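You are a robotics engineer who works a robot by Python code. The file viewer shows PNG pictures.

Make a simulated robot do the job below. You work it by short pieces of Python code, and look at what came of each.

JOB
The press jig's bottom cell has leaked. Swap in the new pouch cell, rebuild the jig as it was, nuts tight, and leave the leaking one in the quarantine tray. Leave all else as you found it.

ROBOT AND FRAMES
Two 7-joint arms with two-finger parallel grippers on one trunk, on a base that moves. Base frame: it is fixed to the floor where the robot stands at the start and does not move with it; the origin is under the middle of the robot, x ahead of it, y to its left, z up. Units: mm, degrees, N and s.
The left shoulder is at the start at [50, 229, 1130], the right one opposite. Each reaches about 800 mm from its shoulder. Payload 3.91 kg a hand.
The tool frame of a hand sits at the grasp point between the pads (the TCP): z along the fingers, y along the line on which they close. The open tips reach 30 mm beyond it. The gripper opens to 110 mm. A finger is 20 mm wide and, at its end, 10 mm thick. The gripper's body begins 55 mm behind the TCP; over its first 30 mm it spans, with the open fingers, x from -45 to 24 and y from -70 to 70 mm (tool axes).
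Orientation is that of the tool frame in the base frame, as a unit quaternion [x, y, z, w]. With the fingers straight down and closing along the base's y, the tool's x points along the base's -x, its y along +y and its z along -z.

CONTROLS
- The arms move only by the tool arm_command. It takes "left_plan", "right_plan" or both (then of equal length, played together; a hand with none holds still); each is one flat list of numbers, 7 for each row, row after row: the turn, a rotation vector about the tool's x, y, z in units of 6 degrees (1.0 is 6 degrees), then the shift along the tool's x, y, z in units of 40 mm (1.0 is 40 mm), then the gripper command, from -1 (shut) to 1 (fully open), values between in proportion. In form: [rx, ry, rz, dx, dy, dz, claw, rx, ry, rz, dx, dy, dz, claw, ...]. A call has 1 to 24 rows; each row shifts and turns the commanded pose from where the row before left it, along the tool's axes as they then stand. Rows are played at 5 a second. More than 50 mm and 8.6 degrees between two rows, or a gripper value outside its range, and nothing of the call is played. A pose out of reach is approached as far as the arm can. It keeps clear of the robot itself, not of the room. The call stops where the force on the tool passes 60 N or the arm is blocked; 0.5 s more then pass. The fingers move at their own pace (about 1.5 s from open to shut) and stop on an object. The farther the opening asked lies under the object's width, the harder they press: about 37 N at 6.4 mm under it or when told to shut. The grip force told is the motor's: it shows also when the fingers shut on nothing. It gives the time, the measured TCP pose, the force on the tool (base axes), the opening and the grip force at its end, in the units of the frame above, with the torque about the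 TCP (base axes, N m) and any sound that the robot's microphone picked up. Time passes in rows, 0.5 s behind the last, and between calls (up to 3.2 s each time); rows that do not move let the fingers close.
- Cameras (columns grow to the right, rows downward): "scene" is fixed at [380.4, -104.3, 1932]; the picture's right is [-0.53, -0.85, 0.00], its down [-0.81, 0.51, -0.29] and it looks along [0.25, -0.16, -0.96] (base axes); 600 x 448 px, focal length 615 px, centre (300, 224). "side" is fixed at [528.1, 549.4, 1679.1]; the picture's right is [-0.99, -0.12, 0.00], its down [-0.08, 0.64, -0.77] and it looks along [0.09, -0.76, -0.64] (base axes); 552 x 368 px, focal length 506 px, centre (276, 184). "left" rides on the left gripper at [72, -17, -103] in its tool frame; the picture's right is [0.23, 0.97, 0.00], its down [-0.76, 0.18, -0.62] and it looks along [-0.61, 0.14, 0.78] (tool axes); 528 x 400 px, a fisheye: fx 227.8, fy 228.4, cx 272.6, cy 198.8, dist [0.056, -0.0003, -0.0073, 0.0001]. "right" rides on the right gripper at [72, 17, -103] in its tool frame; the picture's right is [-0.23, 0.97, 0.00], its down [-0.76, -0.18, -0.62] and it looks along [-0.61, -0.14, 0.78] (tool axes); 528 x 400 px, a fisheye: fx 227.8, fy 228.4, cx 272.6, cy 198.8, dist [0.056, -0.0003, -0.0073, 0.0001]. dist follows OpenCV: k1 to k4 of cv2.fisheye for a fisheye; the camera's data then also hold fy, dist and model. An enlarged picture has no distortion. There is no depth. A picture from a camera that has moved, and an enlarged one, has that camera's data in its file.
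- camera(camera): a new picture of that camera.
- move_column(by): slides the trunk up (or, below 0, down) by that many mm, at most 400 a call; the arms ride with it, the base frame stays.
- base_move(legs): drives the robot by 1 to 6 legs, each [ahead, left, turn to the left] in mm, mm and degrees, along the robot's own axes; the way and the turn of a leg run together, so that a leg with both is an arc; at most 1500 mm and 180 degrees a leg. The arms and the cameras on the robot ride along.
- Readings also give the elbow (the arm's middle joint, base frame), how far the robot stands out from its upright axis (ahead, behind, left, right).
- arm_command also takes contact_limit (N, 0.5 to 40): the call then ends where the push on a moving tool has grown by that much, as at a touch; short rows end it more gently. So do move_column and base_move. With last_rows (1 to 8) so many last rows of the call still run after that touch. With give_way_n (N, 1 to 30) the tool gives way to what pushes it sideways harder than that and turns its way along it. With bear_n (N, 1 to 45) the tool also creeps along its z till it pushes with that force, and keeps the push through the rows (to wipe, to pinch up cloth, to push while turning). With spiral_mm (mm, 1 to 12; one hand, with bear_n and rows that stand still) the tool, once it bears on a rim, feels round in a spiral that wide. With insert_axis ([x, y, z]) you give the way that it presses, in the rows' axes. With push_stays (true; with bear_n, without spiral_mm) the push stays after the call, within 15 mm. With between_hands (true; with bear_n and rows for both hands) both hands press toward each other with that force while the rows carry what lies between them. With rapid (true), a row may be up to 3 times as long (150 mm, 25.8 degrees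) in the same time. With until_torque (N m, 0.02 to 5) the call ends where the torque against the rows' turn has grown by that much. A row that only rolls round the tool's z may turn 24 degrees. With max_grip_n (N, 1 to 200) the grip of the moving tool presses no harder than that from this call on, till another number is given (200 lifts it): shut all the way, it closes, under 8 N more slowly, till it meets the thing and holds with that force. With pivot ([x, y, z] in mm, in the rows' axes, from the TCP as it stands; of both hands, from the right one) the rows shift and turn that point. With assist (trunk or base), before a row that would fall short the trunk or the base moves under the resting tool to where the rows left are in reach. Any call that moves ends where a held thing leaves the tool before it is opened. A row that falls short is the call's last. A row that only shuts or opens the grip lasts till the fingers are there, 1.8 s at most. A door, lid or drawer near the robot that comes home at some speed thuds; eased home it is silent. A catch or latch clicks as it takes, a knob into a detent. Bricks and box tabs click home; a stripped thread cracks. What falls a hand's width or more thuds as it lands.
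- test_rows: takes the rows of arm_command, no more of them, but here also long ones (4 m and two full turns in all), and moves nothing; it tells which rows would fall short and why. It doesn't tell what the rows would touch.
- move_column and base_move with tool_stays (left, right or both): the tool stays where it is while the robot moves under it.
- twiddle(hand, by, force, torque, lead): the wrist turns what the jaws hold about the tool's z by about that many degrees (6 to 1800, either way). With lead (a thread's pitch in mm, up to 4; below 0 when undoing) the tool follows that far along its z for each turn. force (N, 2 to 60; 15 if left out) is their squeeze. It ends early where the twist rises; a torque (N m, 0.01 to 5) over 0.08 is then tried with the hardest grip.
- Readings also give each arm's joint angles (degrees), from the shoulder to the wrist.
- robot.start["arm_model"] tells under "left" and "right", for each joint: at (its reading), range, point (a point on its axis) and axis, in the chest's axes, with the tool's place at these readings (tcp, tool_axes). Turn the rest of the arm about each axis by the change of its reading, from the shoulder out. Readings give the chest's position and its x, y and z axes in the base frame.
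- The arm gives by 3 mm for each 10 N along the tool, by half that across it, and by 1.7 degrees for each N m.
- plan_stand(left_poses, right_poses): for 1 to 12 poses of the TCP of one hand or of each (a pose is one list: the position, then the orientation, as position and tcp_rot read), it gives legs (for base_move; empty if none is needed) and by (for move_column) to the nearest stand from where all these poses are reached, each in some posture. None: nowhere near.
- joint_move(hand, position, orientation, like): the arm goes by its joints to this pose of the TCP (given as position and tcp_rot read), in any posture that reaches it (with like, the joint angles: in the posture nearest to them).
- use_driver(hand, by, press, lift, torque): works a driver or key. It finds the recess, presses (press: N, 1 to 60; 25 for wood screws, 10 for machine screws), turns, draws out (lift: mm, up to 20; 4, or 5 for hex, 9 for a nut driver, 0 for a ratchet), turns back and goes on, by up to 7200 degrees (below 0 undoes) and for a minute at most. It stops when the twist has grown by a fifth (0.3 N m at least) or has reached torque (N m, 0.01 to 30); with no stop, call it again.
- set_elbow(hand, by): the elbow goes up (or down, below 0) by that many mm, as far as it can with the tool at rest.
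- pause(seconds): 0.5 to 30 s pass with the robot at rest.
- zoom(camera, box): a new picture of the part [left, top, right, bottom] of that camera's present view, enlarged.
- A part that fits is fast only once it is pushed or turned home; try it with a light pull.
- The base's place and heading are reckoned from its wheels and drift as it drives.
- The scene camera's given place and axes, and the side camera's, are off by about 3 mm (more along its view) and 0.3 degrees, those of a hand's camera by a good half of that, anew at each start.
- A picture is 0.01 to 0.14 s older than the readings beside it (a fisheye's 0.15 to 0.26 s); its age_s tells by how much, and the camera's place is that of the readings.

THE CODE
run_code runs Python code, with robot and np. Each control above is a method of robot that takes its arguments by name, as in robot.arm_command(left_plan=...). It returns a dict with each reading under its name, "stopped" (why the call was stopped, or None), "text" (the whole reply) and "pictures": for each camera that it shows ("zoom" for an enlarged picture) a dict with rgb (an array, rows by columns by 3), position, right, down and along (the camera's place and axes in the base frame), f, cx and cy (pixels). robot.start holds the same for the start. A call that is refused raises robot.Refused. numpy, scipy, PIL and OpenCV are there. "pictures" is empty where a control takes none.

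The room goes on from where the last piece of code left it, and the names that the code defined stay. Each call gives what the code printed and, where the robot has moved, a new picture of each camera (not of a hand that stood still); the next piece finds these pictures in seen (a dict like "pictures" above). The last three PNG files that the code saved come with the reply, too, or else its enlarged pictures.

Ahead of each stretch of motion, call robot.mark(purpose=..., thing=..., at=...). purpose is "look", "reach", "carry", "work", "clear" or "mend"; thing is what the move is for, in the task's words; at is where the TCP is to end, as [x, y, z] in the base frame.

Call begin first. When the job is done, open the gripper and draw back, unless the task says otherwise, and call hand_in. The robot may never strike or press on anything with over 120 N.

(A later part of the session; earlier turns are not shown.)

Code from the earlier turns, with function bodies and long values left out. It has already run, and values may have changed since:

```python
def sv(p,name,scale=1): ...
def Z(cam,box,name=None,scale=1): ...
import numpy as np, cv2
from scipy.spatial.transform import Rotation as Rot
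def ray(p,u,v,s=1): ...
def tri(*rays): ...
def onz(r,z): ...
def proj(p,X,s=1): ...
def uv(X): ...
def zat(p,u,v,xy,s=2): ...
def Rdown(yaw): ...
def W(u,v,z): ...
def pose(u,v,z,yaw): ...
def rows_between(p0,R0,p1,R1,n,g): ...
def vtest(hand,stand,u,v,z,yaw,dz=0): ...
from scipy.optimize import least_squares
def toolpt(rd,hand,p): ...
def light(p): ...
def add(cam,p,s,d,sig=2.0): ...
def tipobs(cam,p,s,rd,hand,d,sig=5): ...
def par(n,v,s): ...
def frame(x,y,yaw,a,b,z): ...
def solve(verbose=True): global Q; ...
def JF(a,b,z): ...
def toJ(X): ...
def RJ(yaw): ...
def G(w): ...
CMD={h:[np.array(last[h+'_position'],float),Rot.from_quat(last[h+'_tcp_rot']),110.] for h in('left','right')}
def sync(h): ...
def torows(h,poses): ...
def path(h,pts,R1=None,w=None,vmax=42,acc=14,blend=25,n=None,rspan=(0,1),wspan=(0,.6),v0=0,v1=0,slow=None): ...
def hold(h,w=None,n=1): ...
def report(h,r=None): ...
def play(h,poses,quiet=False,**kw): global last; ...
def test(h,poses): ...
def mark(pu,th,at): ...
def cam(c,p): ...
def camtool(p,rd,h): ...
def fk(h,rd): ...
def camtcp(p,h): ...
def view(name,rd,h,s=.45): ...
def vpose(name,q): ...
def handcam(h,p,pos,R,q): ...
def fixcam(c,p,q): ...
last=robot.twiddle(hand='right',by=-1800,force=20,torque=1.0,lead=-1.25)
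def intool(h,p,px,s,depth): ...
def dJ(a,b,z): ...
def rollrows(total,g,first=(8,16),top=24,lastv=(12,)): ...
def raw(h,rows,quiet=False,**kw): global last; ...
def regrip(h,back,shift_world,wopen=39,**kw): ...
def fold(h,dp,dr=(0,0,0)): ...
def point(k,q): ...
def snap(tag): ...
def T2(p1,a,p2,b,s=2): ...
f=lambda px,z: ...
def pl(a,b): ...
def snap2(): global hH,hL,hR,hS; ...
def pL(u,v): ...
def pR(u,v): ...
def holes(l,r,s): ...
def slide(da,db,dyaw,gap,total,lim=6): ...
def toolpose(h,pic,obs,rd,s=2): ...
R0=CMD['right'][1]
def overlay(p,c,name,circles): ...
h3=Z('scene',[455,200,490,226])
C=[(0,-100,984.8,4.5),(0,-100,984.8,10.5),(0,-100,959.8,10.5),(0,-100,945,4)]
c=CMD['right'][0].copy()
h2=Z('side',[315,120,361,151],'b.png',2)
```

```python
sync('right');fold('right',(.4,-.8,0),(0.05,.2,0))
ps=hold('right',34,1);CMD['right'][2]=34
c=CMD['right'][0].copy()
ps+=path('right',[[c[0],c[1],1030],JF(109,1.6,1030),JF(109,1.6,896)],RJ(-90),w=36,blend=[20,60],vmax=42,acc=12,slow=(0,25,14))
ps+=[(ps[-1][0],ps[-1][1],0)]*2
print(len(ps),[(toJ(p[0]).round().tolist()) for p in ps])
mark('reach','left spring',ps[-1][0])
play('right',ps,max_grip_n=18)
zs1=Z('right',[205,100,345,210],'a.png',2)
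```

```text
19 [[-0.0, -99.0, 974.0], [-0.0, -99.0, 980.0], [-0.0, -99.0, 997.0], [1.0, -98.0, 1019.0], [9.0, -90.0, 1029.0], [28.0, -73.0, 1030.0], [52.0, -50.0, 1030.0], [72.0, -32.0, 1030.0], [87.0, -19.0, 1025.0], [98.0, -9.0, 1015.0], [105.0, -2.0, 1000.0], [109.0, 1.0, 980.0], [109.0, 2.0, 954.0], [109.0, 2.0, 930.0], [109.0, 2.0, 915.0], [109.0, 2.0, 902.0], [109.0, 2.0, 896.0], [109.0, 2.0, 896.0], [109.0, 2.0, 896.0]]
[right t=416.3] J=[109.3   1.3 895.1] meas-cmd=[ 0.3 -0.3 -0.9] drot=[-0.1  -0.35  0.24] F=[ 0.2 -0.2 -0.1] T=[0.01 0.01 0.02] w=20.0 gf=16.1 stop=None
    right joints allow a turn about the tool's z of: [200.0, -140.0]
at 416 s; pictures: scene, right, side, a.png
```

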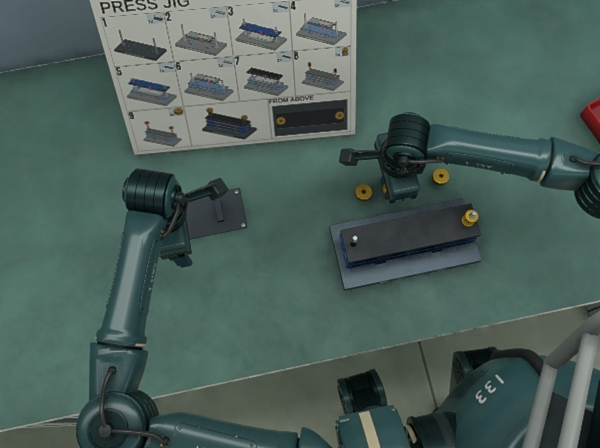

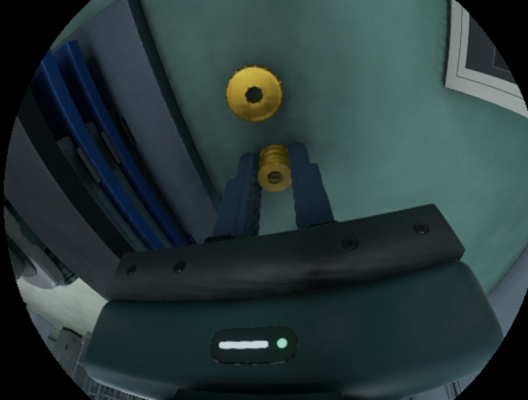

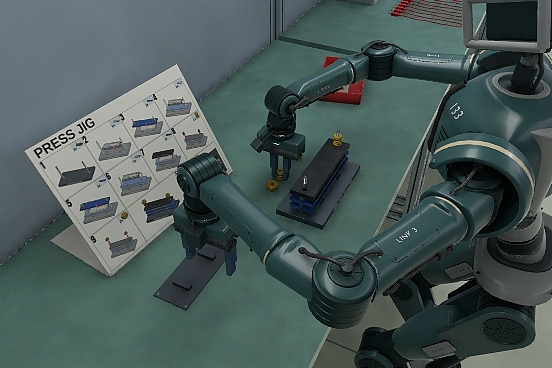

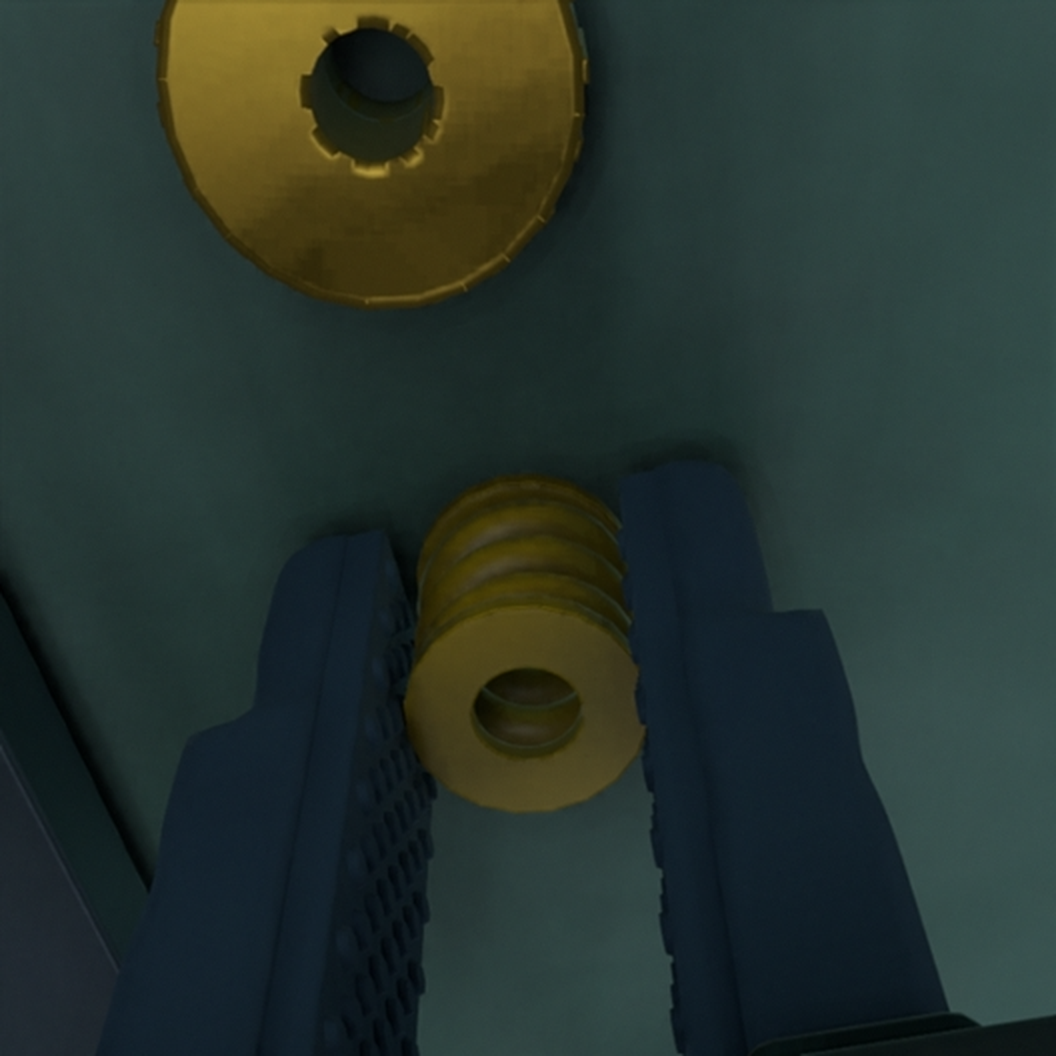

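```python
sp=intool('right',zs1,(526,712),2,10.0);print(sp)
fold('right',(.1,0,-.6),(-.08,-.25,.2))
c=CMD['right'][0].copy()
ps=path('right',[c+[0,0,140],JF(-sp[1],100.1-sp[0],1036),JF(-sp[1],100.1-sp[0],1017)],RJ(-90),blend=[50,16],vmax=42,acc=11,slow=(4,7,6))
print([toJ(p[0]).round().tolist() for p in ps])
mark('carry','left spring',JF(0,100,975))
play('right',ps)
```

```text
[ 0.29  0.12 10.  ]
[[109.0, 2.0, 900.0], [109.0, 2.0, 912.0], [109.0, 2.0, 935.0], [109.0, 2.0, 966.0], [109.0, 2.0, 991.0], [106.0, 4.0, 1010.0], [99.0, 11.0, 1024.0], [88.0, 20.0, 1032.0], [74.0, 33.0, 1036.0], [54.0, 52.0, 1036.0], [29.0, 74.0, 1036.0], [11.0, 90.0, 1036.0], [1.0, 99.0, 1029.0], [-0.0, 100.0, 1021.0], [-0.0, 100.0, 1017.0]]
[right t=419.7] J=[   2.6  102.8 1017.2] meas-cmd=[2.7 3.  0.2] drot=[ 0.03 -0.16 -0.17] F=[-0.5 -0.1 -1. ] T=[ 0.01 -0.01  0.02] w=20.0 gf=15.9 stop=None
    right joints allow a turn about the tool's z of: [180.0, -160.0]
at 420 s; pictures: scene, right, side
```

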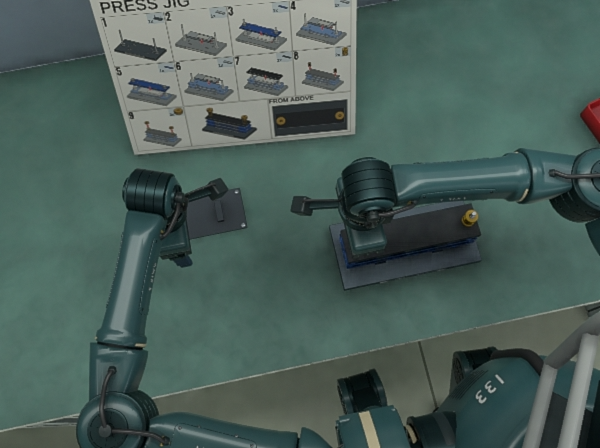

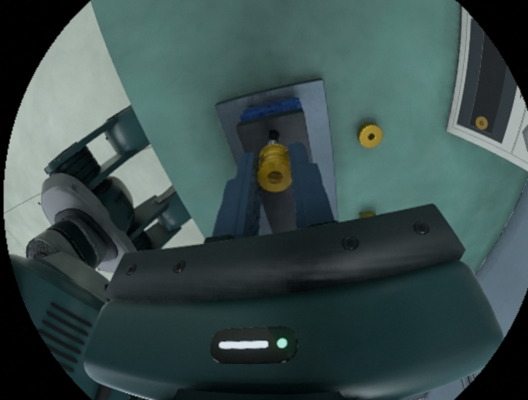

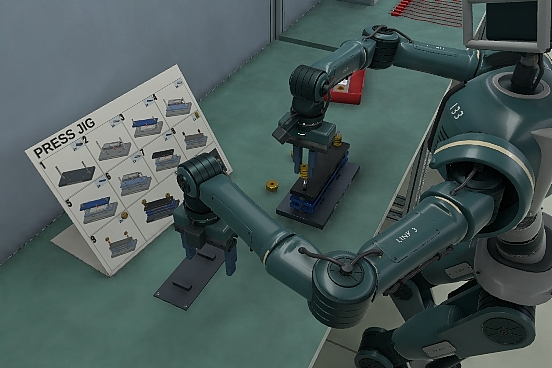

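```python
rdh=last
h1=Z('right',[190,70,360,200],'a.png',2)
h2=Z('side',[284,156,330,187])
h3=Z('scene',[332,213,387,254])
zt_=last['right_position'][2]-10
C=[(0,100.2,zt_,4.5),(0,100.2,zt_,10.25),(0,100.2,zt_-25,10.25),(0,100.2,950,4)]
overlay(h2,'side','b.png',C);overlay(h3,'scene','c.png',C)
```

```text
at 420 s; pictures: a.png, b.png, c.png
```

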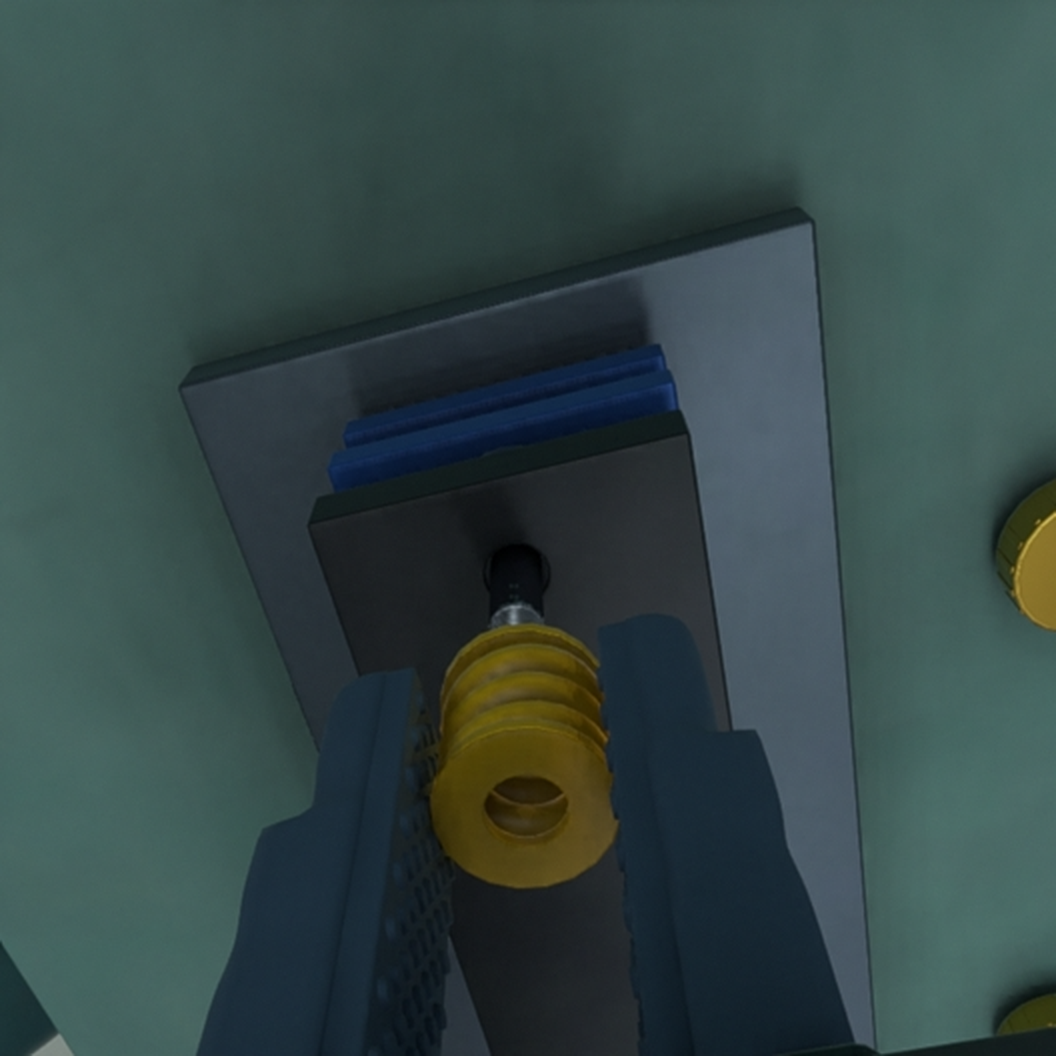

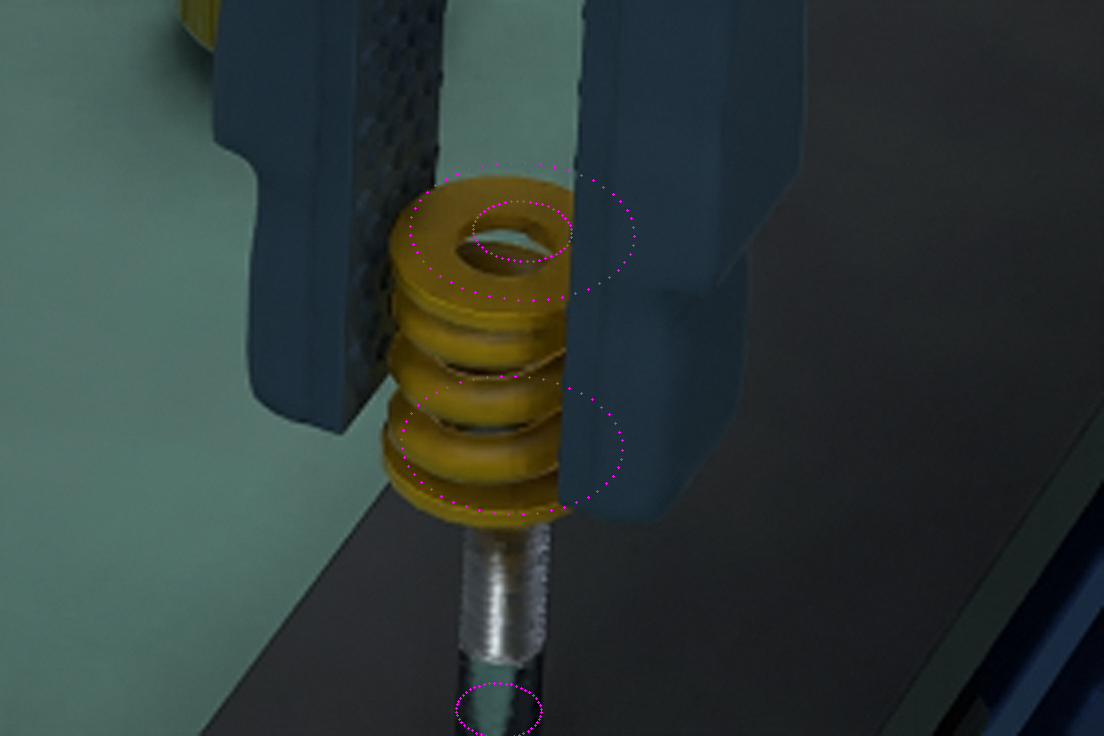

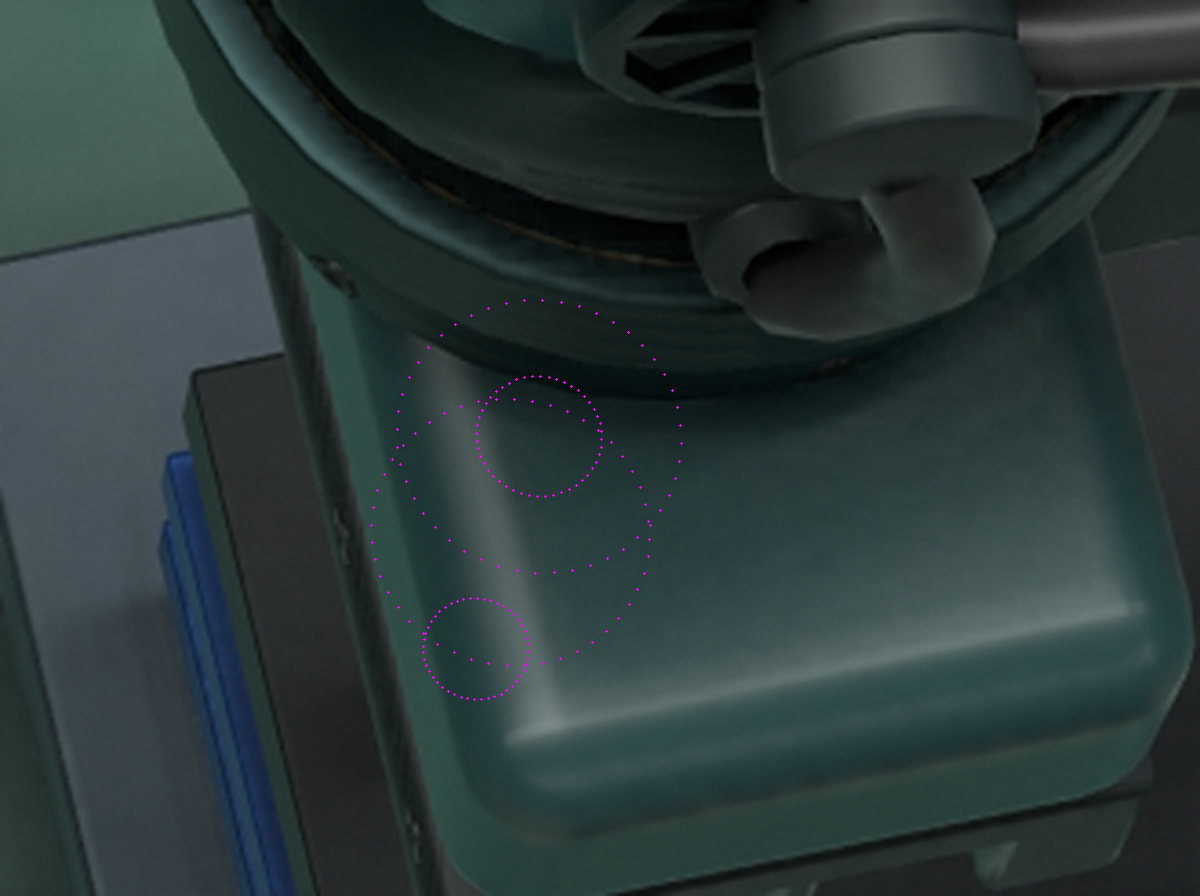

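```python
def toolpose2(h,pic,obs,rd,side=None,s=2):
    p0=np.array(rd[h+'_position']);R0=Rot.from_quat(rd[h+'_tcp_rot'])
    def res(x):
        p=p0+x[:3];R=Rot.from_rotvec(x[3:],degrees=True)*R0;c=handcam(h,pic,p,R,Q)
        r=[x[:3]/.8,x[3:]/.1]+[(proj(c,point(k,Q),s)-px)/2 for k,px in obs.items()]
        for (cn,pp,tp,px) in side or []: r.append((proj(cam(cn,pp),p+R.apply(tp),2)-px)/2)
        return np.concatenate(r)
    so=least_squares(res,np.zeros(6));x=so.x;print('cost',round(2*so.cost,1))
    return p0+x[:3],Rot.from_rotvec(x[3:],degrees=True)*R0
cs=cam('scene',h3);tFL=toJ(onz(ray(cs,193,372,2),939.2));print('top plate FL',tFL)
p,R=toolpose2('right',h1,{'baseNL':(180,390),'baseFL':(815,221),('j',tFL[0],tFL[1],64.3):(690,433),('j',tFL[0]-57.2,tFL[1],64.3):(308,525)},rdh,[('side',h2,sp,(505,246))])
print(toJ(p),'spring top',toJ(p+R.apply(sp)),'foot',toJ(p+R.apply(sp+[0,0,25])),'rod',toJ(point('rodL',Q)))
```

```text
top plate FL [ 28.94 114.9  939.2 ]
cost 13.6
[   0.8   101.91 1016.7 ] spring top [   0.95  102.2  1006.7 ] foot [  1.03 102.22 981.7 ] rod [  0.   100.18 977.23]
at 420 s; pictures: none, as the robot has not moved
```

```python
c=CMD['right'][0].copy();R0=CMD['right'][1]
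zs=[.5,1.5,3.5,5.5,8,11,14,17,19.5,21.5,23.5,26,30,34,38,40.5,42,43.5,45,46.5]
r=play('right',[(c+dJ(-1.0,-2.1,-z),R0,0) for z in zs],contact_limit=5)
z=r['right_position'][2];CMD['right'][0][2]=z+.3
if 990<z<999:
    r=play('right',hold('right',0,3),bear_n=8,spiral_mm=2);sync('right')
h2=Z('side',[284,160,330,191],'b.png',2)
```

```text
[right t=422.8] J=[ -0.3 100.4 994.5] meas-cmd=[ 0.8  2.6 24. ] drot=[ 0.03 -0.16 -0.17] F=[0.9 0.2 1.2] T=[-0.03  0.01 -0.01] w=20.0 gf=16.3 stop=stopped in row 13 (right hand): the force on the tool changed by as much as was asked; the commanded pose now lies on the row's line, as far along as the tool got
    right joints allow a turn about the tool's z of: [180.0, -160.0] | stopped in row 13 (right hand): the force on the tool changed by as much as was asked; the commanded pose now lies on the row's line, as far along as the tool got
[right t=428.7] J=[  0.3 101.8 975.8] meas-cmd=[  1.4   4.1 -19. ] drot=[-0.57 -0.02 -0.01] F=[ 0.9 -0.3  0.9] T=[-0.02 -0.02  0.01] w=20.0 gf=16.4 stop=stopped in row 3 (right hand): it sank and bears again, or is held from two sides; the commanded pose is now the measured one
    right joints allow a turn about the tool's z of: [180.0, -160.0] | the right tool went since the first touch: [0.4, 1.8, -19.8] | stopped in row 3 (right hand): it sank and bears again, or is held from two sides; the commanded pose is now the measured one
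at 429 s; pictures: scene, right, side, b.png
```

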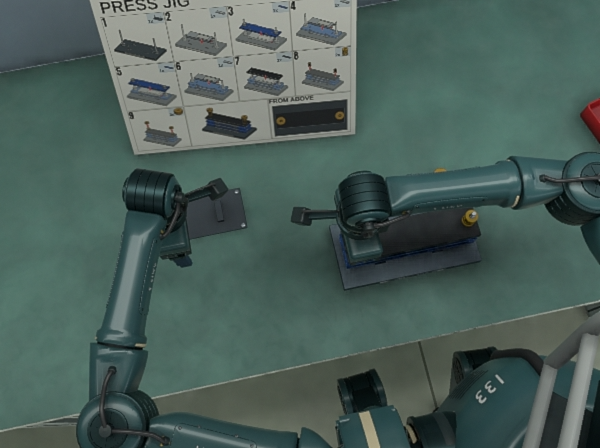

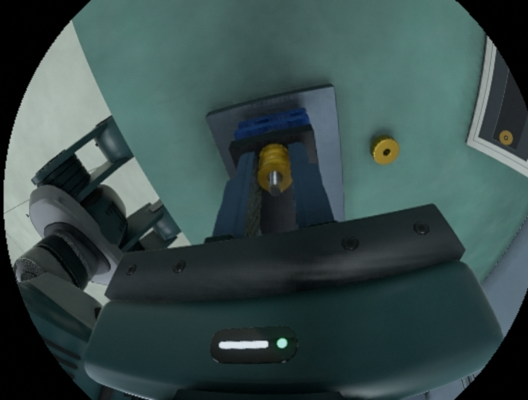

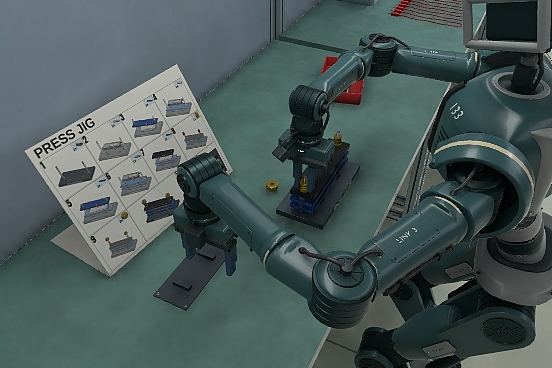

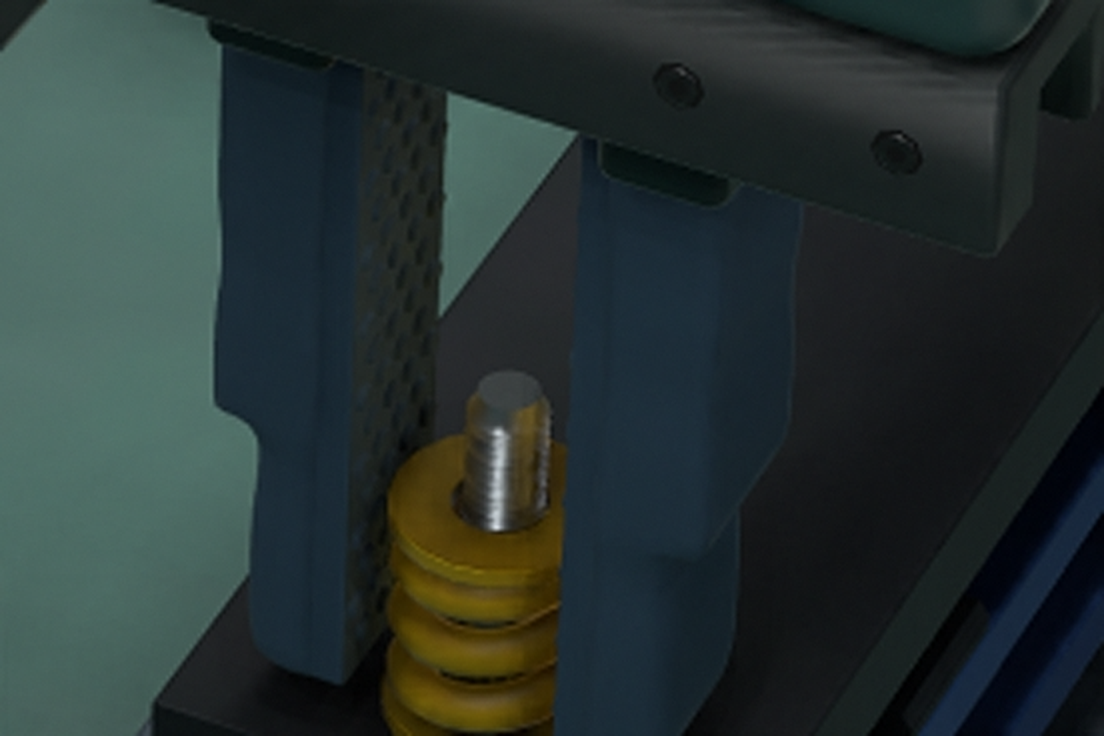

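```python
fold('right',(0,-.7,-.6),(.25,-.05,-.05))
ps=hold('right',36,1);CMD['right'][2]=36
c=CMD['right'][0].copy()
ps+=path('right',[[c[0],c[1],1030],JF(108.9,49.7,1030),JF(108.9,49.7,894)],RJ(-90),w=46,blend=[20,55],vmax=42,acc=12,slow=(0,25,14))
ps+=[(ps[-1][0],ps[-1][1],0)]*2
print(len(ps),[(toJ(p[0]).round().tolist()) for p in ps])
mark('reach','left nut',ps[-1][0])
play('right',ps,max_grip_n=22)
zs1=Z('right',[205,100,345,210],'a.png',2)
```

```text
18 [[0.0, 101.0, 975.0], [0.0, 101.0, 981.0], [0.0, 101.0, 999.0], [2.0, 100.0, 1020.0], [14.0, 94.0, 1030.0], [38.0, 83.0, 1030.0], [63.0, 71.0, 1030.0], [81.0, 63.0, 1026.0], [95.0, 56.0, 1017.0], [104.0, 52.0, 1003.0], [109.0, 50.0, 983.0], [109.0, 50.0, 956.0], [109.0, 50.0, 930.0], [109.0, 50.0, 914.0], [109.0, 50.0, 900.0], [109.0, 50.0, 894.0], [109.0, 50.0, 894.0], [109.0, 50.0, 894.0]]
[right t=433.8] J=[109.3  48.9 892.3] meas-cmd=[ 0.4 -0.8 -1.7] drot=[-0.09  0.07 -0.17] F=[0.5 0.3 0. ] T=[ 0.02 -0.03 -0.01] w=28.8 gf=21.1 stop=None
    right joints allow a turn about the tool's z of: [200.0, -140.0]
at 434 s; pictures: scene, right, side, a.png
```

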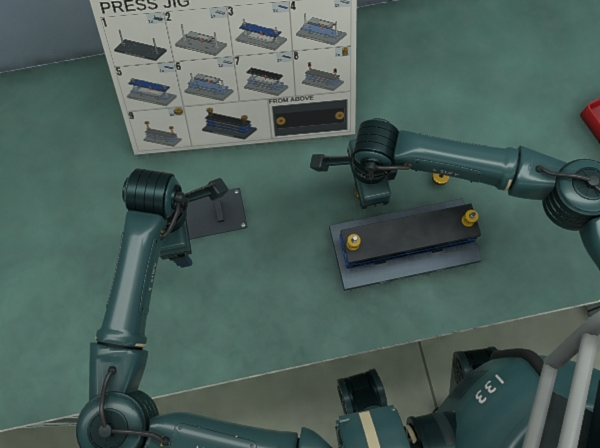

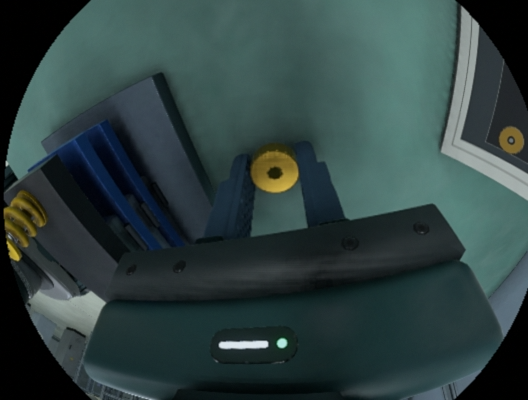

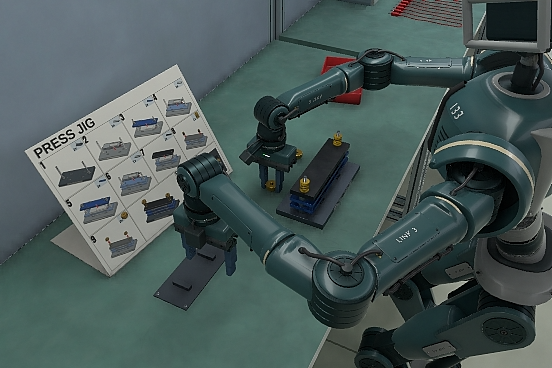

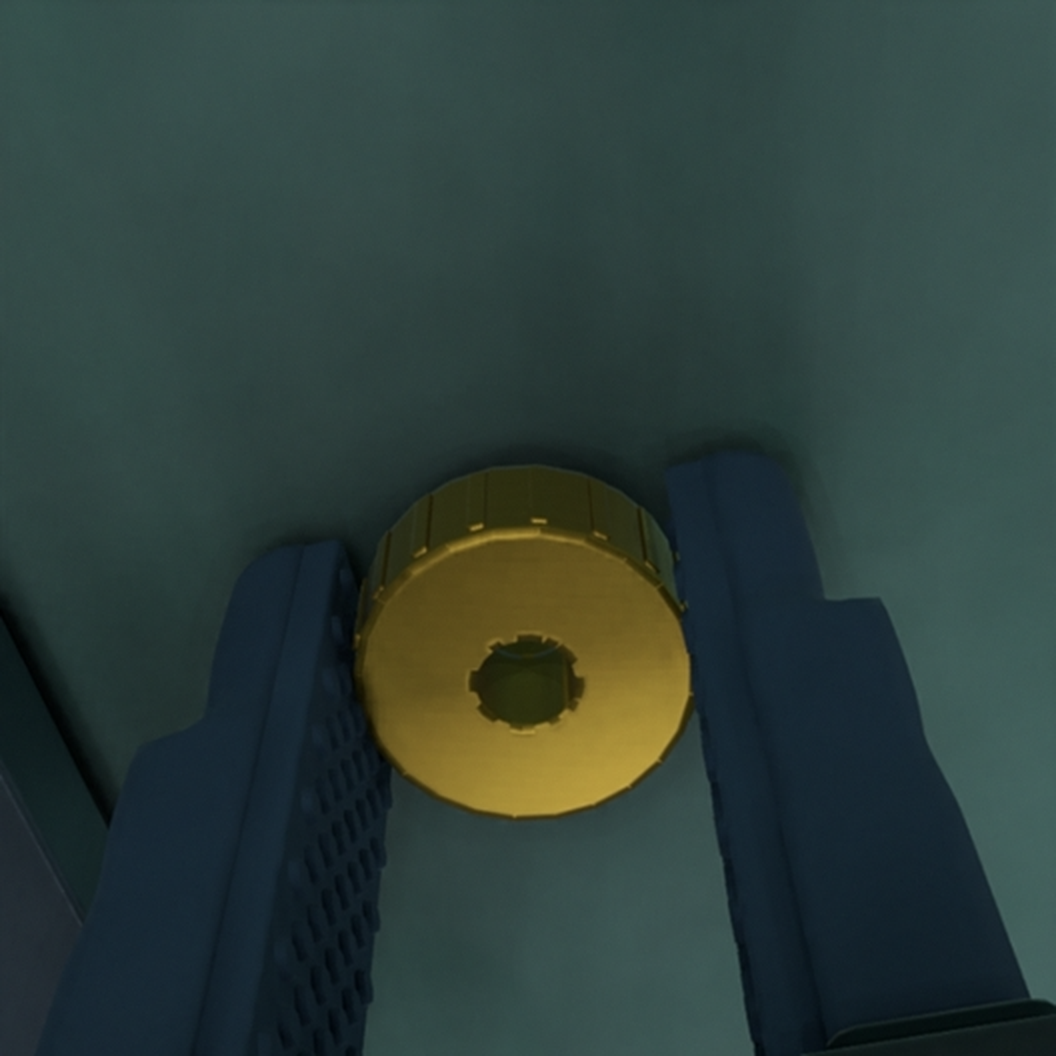

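```python
sp=intool('right',zs1,(527,682),2,15.3);print(sp)
fold('right',(.2,-.3,-1.0),(-.05,0,-.1))
c=CMD['right'][0].copy()
ps=path('right',[c+[0,0,140],JF(-sp[1]-.4,99.4-sp[0],1034),JF(-sp[1]-.4,99.4-sp[0],1014.5)],RJ(-90),blend=[50,16],vmax=42,acc=11,slow=(4,7,6))
print([toJ(p[0]).round().tolist() for p in ps])
mark('carry','left nut',JF(0,100,1002))
play('right',ps)
```

```text
[-0.1   0.16 15.3 ]
[[109.0, 49.0, 897.0], [109.0, 49.0, 909.0], [109.0, 49.0, 930.0], [109.0, 49.0, 960.0], [109.0, 49.0, 985.0], [107.0, 51.0, 1004.0], [100.0, 54.0, 1018.0], [89.0, 58.0, 1027.0], [75.0, 65.0, 1032.0], [56.0, 74.0, 1033.0], [31.0, 85.0, 1034.0], [10.0, 94.0, 1034.0], [1.0, 99.0, 1026.0], [-1.0, 99.0, 1019.0], [-1.0, 100.0, 1014.0]]
[right t=437.1] J=[  -0.9  101.2 1015.9] meas-cmd=[-0.3  1.7  1.4] drot=[-0.12  0.23 -0.17] F=[ 0.2  0.4 -1.2] T=[-0.    0.03 -0.01] w=28.8 gf=21.0 stop=None
    right joints allow a turn about the tool's z of: [180.0, -160.0]
at 437 s; pictures: scene, right, side
```

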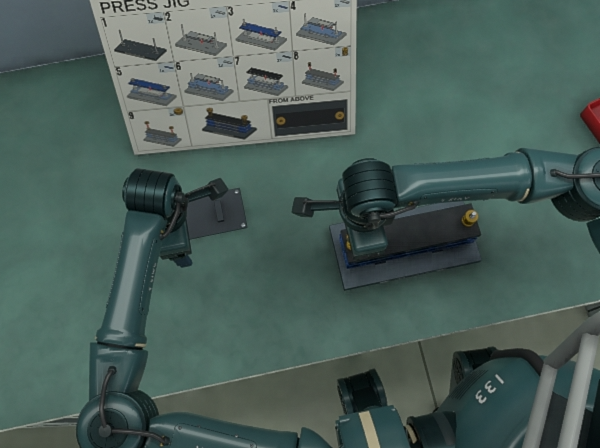

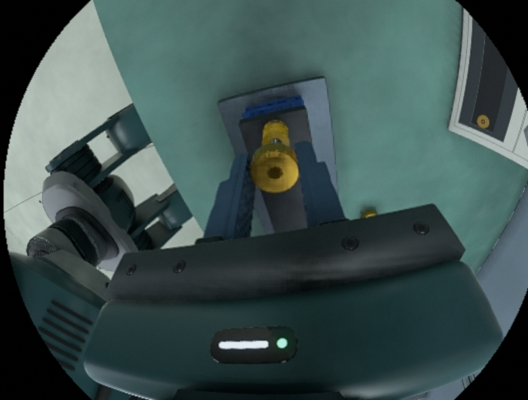

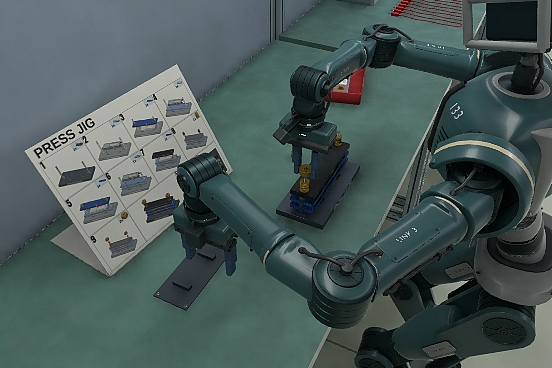

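```python
rdh=last
h1=Z('right',[190,70,360,200],'a.png',2)
h2=Z('side',[284,158,330,189])
zt_=last['right_position'][2]-15.3
C=[(0,100.2,zt_,4.3),(0,100.2,zt_,15),(0,100.2,968,4)]
overlay(h2,'side','b.png',C)
```

```text
at 437 s; pictures: a.png, b.png
```

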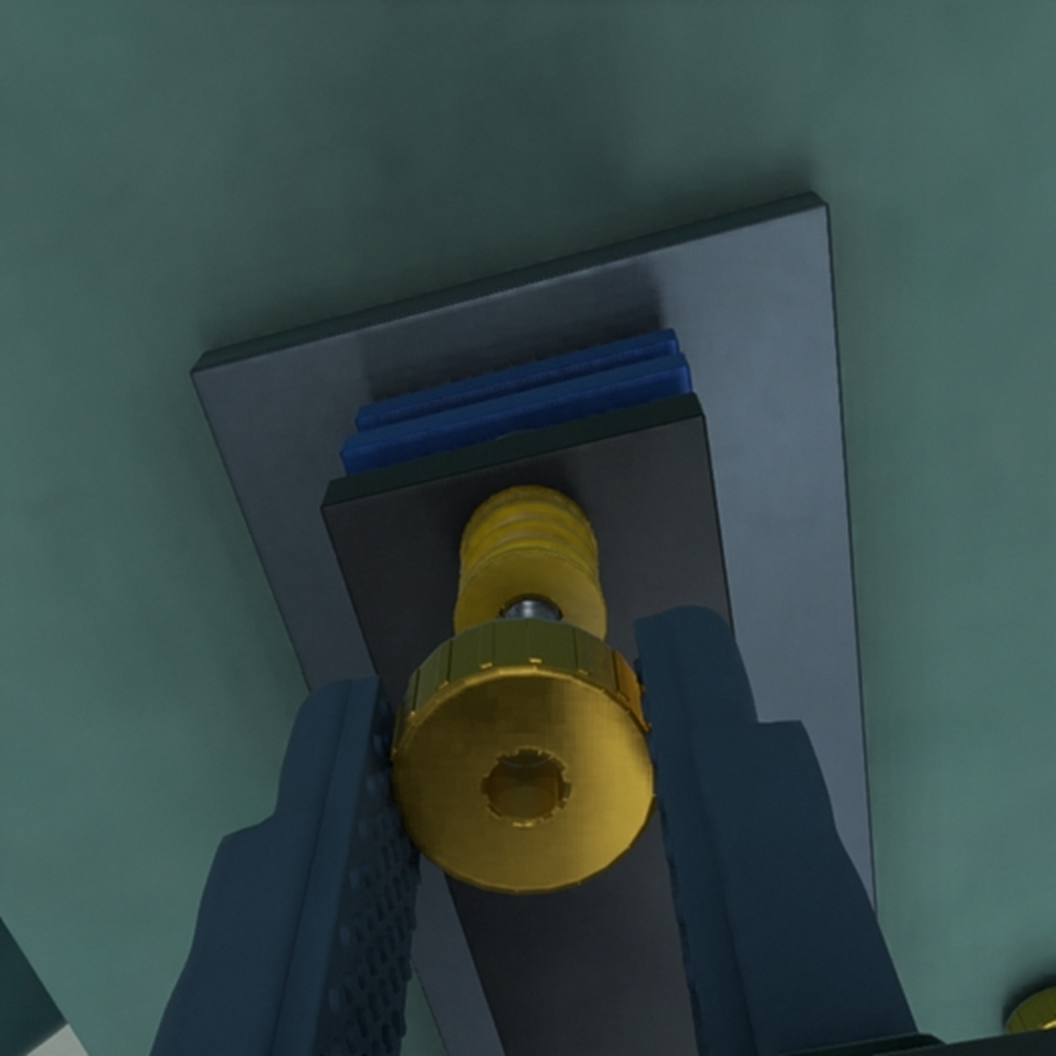

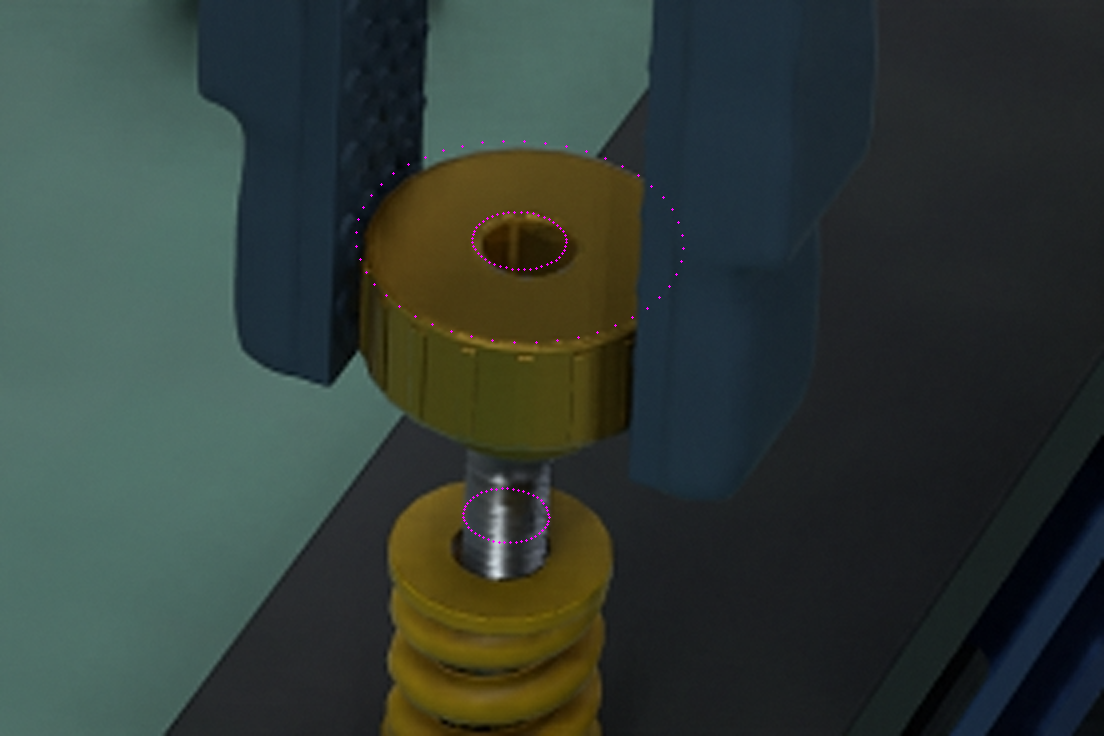

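```python
res=toolpose2('right',h1,{'baseNL':(191,373),'baseFL':(828,205),('j',tFL[0],tFL[1],64.3):(704,415),('j',tFL[0]-57.2,tFL[1],64.3):(322,509)},rdh,[('side',h2,sp,(528,246))])
print(res)
print(last['text'])
```

```text
cost 30.6
(array([ 565.83, -318.74, 1015.95]), Rotation.from_matrix(array([[ 0.34,  0.94, -0.  ],
                            [ 0.94, -0.34, -0.  ],
                            [-0.  , -0.  , -1.  ]])))
clock: 437.1
left_position: [728.5, -81.5, 964.8]
left_tcp_rot: [-0.573, 0.819, 0.0, -0.001]
left_force: [-1.0, -0.2, 1.2]
left_ft_torque: [-0.02, 0.02, 0.0]
left_gripper_width: 79.7
left_grip_force: 0.1
left_joint angles: [86.7, 70.7, -80.4, 91.4, -90.8, 96.5, -69.3]
left_elbow: [489.0, 98.6, 1119.1]
right_position: [566.3, -317.9, 1015.9]
right_tcp_rot: [0.819, 0.574, -0.002, -0.001]
right_force: [0.3, 0.3, -1.2]
right_ft_torque: [0.01, 0.03, -0.01]
right_gripper_width: 28.8
right_grip_force: 21.0
right_joint angles: [98.5, -11.8, -84.3, 73.2, -83.0, 96.3, -4.5]
right_elbow: [424.5, -581.2, 1170.7]
right joints allow a turn about the tool's z of: [180.0, -160.0]
trunk travel left (down, up): [-345.0, 158.0]
robot x, y, heading: [151.9, -324.9, -20.2]
stands out: [513.0, 295.0, 574.0, 295.0]
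chest position: [152.0, -323.4, 1126.5]
chest axes: [[0.9381, -0.3463, -0.0001], [0.3463, 0.9381, 0.0], [0.0001, 0.0, 1.0]]
at 437 s; pictures: none, as the robot has not moved
```

```python
p,R=res
print('tcp J',toJ(p),'nut top J',toJ(p+R.apply(sp)),'nut bottom',toJ(p+R.apply(np.array(sp)+[0,0,18])),'rodL',toJ(point('rodL',Q)),'rodR',toJ(point('rodR',Q)))
print('CMD',toJ(CMD['right'][0]), (CMD['right'][1]*RJ(-90).inv()).as_rotvec(degrees=True))
h2b=Z('side',[262,120,354,181],'a.png',2)
print(h2['cx'],h2['cy'],h2['f'],h2['rgb'].shape)
sv(h2,'b.png',2);sv(h1,'c.png',2)
```

```text
tcp J [  -1.03  100.28 1015.95] nut top J [  -0.93  100.13 1000.65] nut bottom [ -1.   100.08 982.65] rodL [  0.   100.18 977.23] rodR [  0.01 -99.92 977.23]
CMD [  -0.56   99.5  1014.5 ] [-0. -0. -0.]
-92.0 308.6 6001.2 (368, 552, 3)
at 437 s; pictures: a.png, b.png, c.png
```

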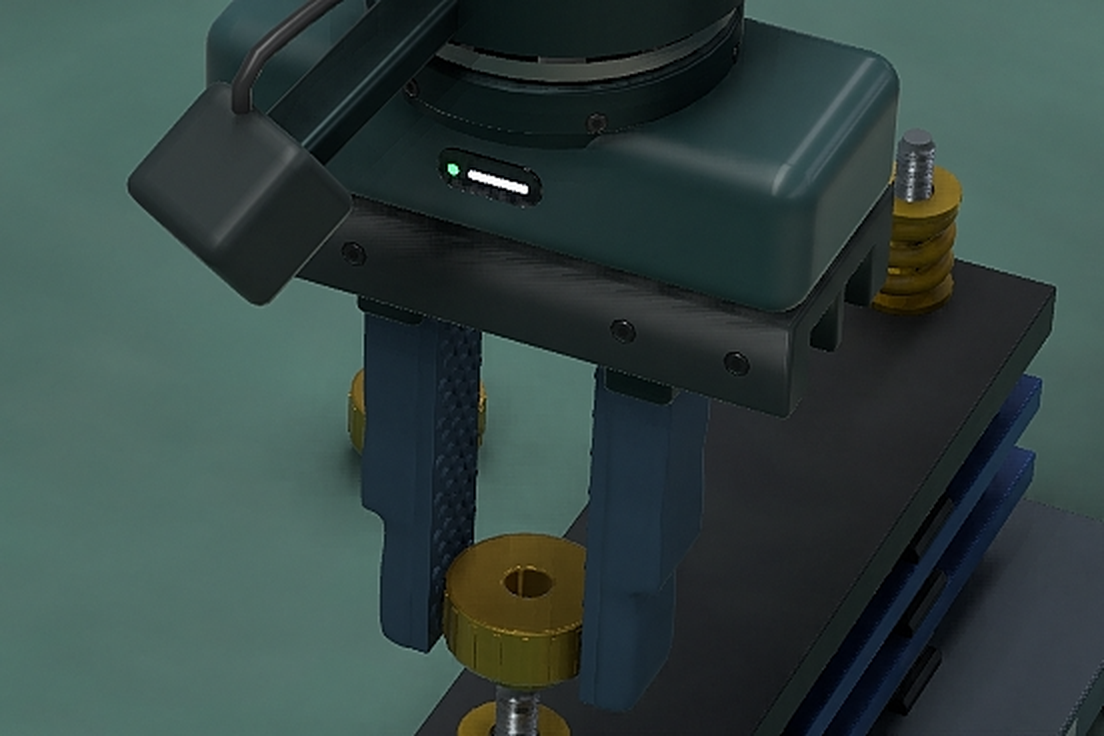

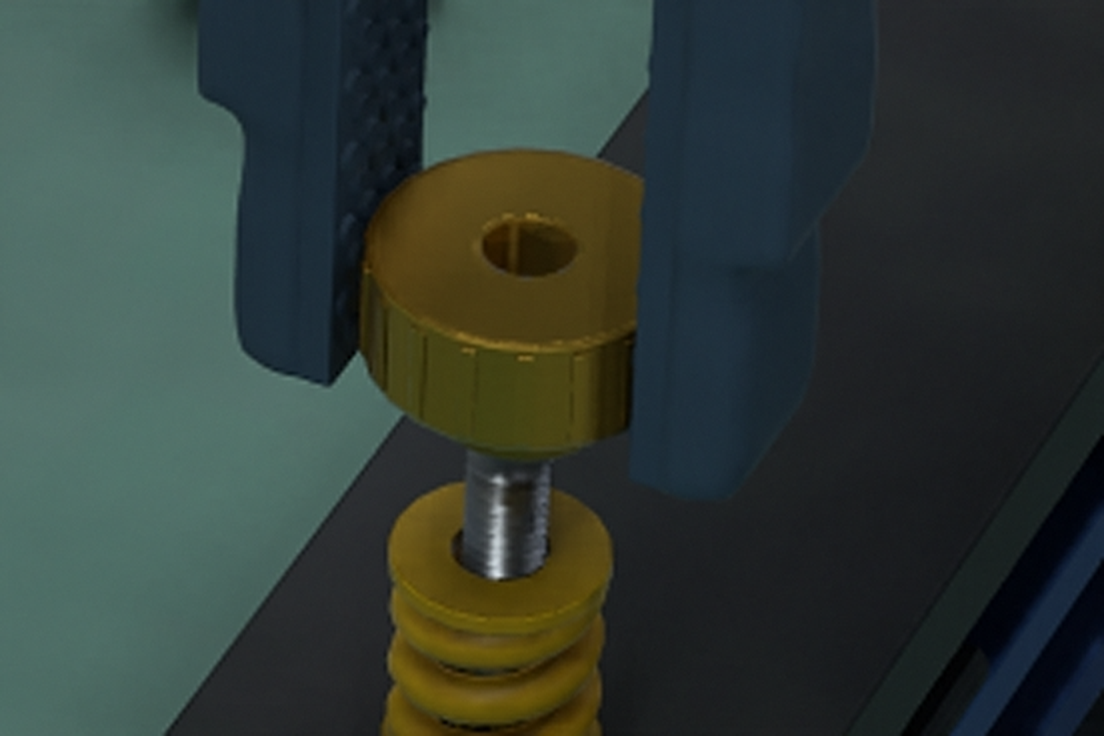

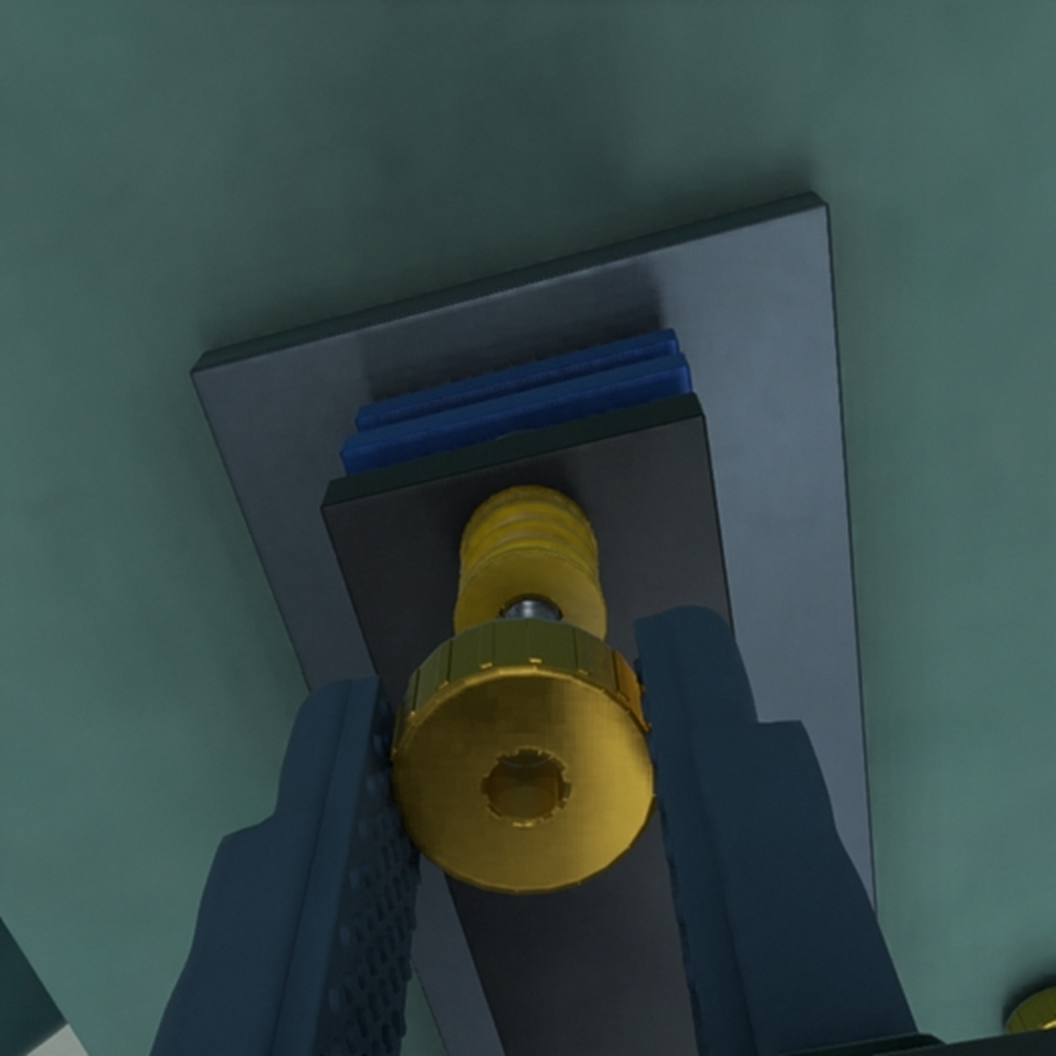

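```python
mark('carry','left nut',JF(0,100.2,1002.4))
c=CMD['right'][0].copy();R=CMD['right'][1];w=CMD['right'][2]
print(w)
ps=[(c+dJ(1.0,0.1,-1.5),R,w),(c+dJ(1.0,0.1,-3.0),R,w)]+[(c+dJ(1.0,0.1,-3.0-1.6*i),R,w) for i in range(1,9)]
play('right',ps,contact_limit=5)
print(last['right_joint angles'])
```

```text
0.0
[right t=439.9] J=[   1.2  100.3 1001.8] meas-cmd=[0.7 0.7 3.1] drot=[-0.03  0.16 -0.17] F=[-1.1  0.   0.6] T=[ 0.04 -0.05 -0.02] w=28.8 gf=20.9 stop=stopped in row 10 (right hand): the force on the tool changed by as much as was asked; the commanded pose now lies on the row's line, as far along as the tool got
    right joints allow a turn about the tool's z of: [180.0, -160.0] | stopped in row 10 (right hand): the force on the tool changed by as much as was asked; the commanded pose now lies on the row's line, as far along as the tool got
[97.3, -11.5, -85.4, 73.8, -84.0, 95.0, -4.4]
at 440 s; pictures: scene, right, side
```

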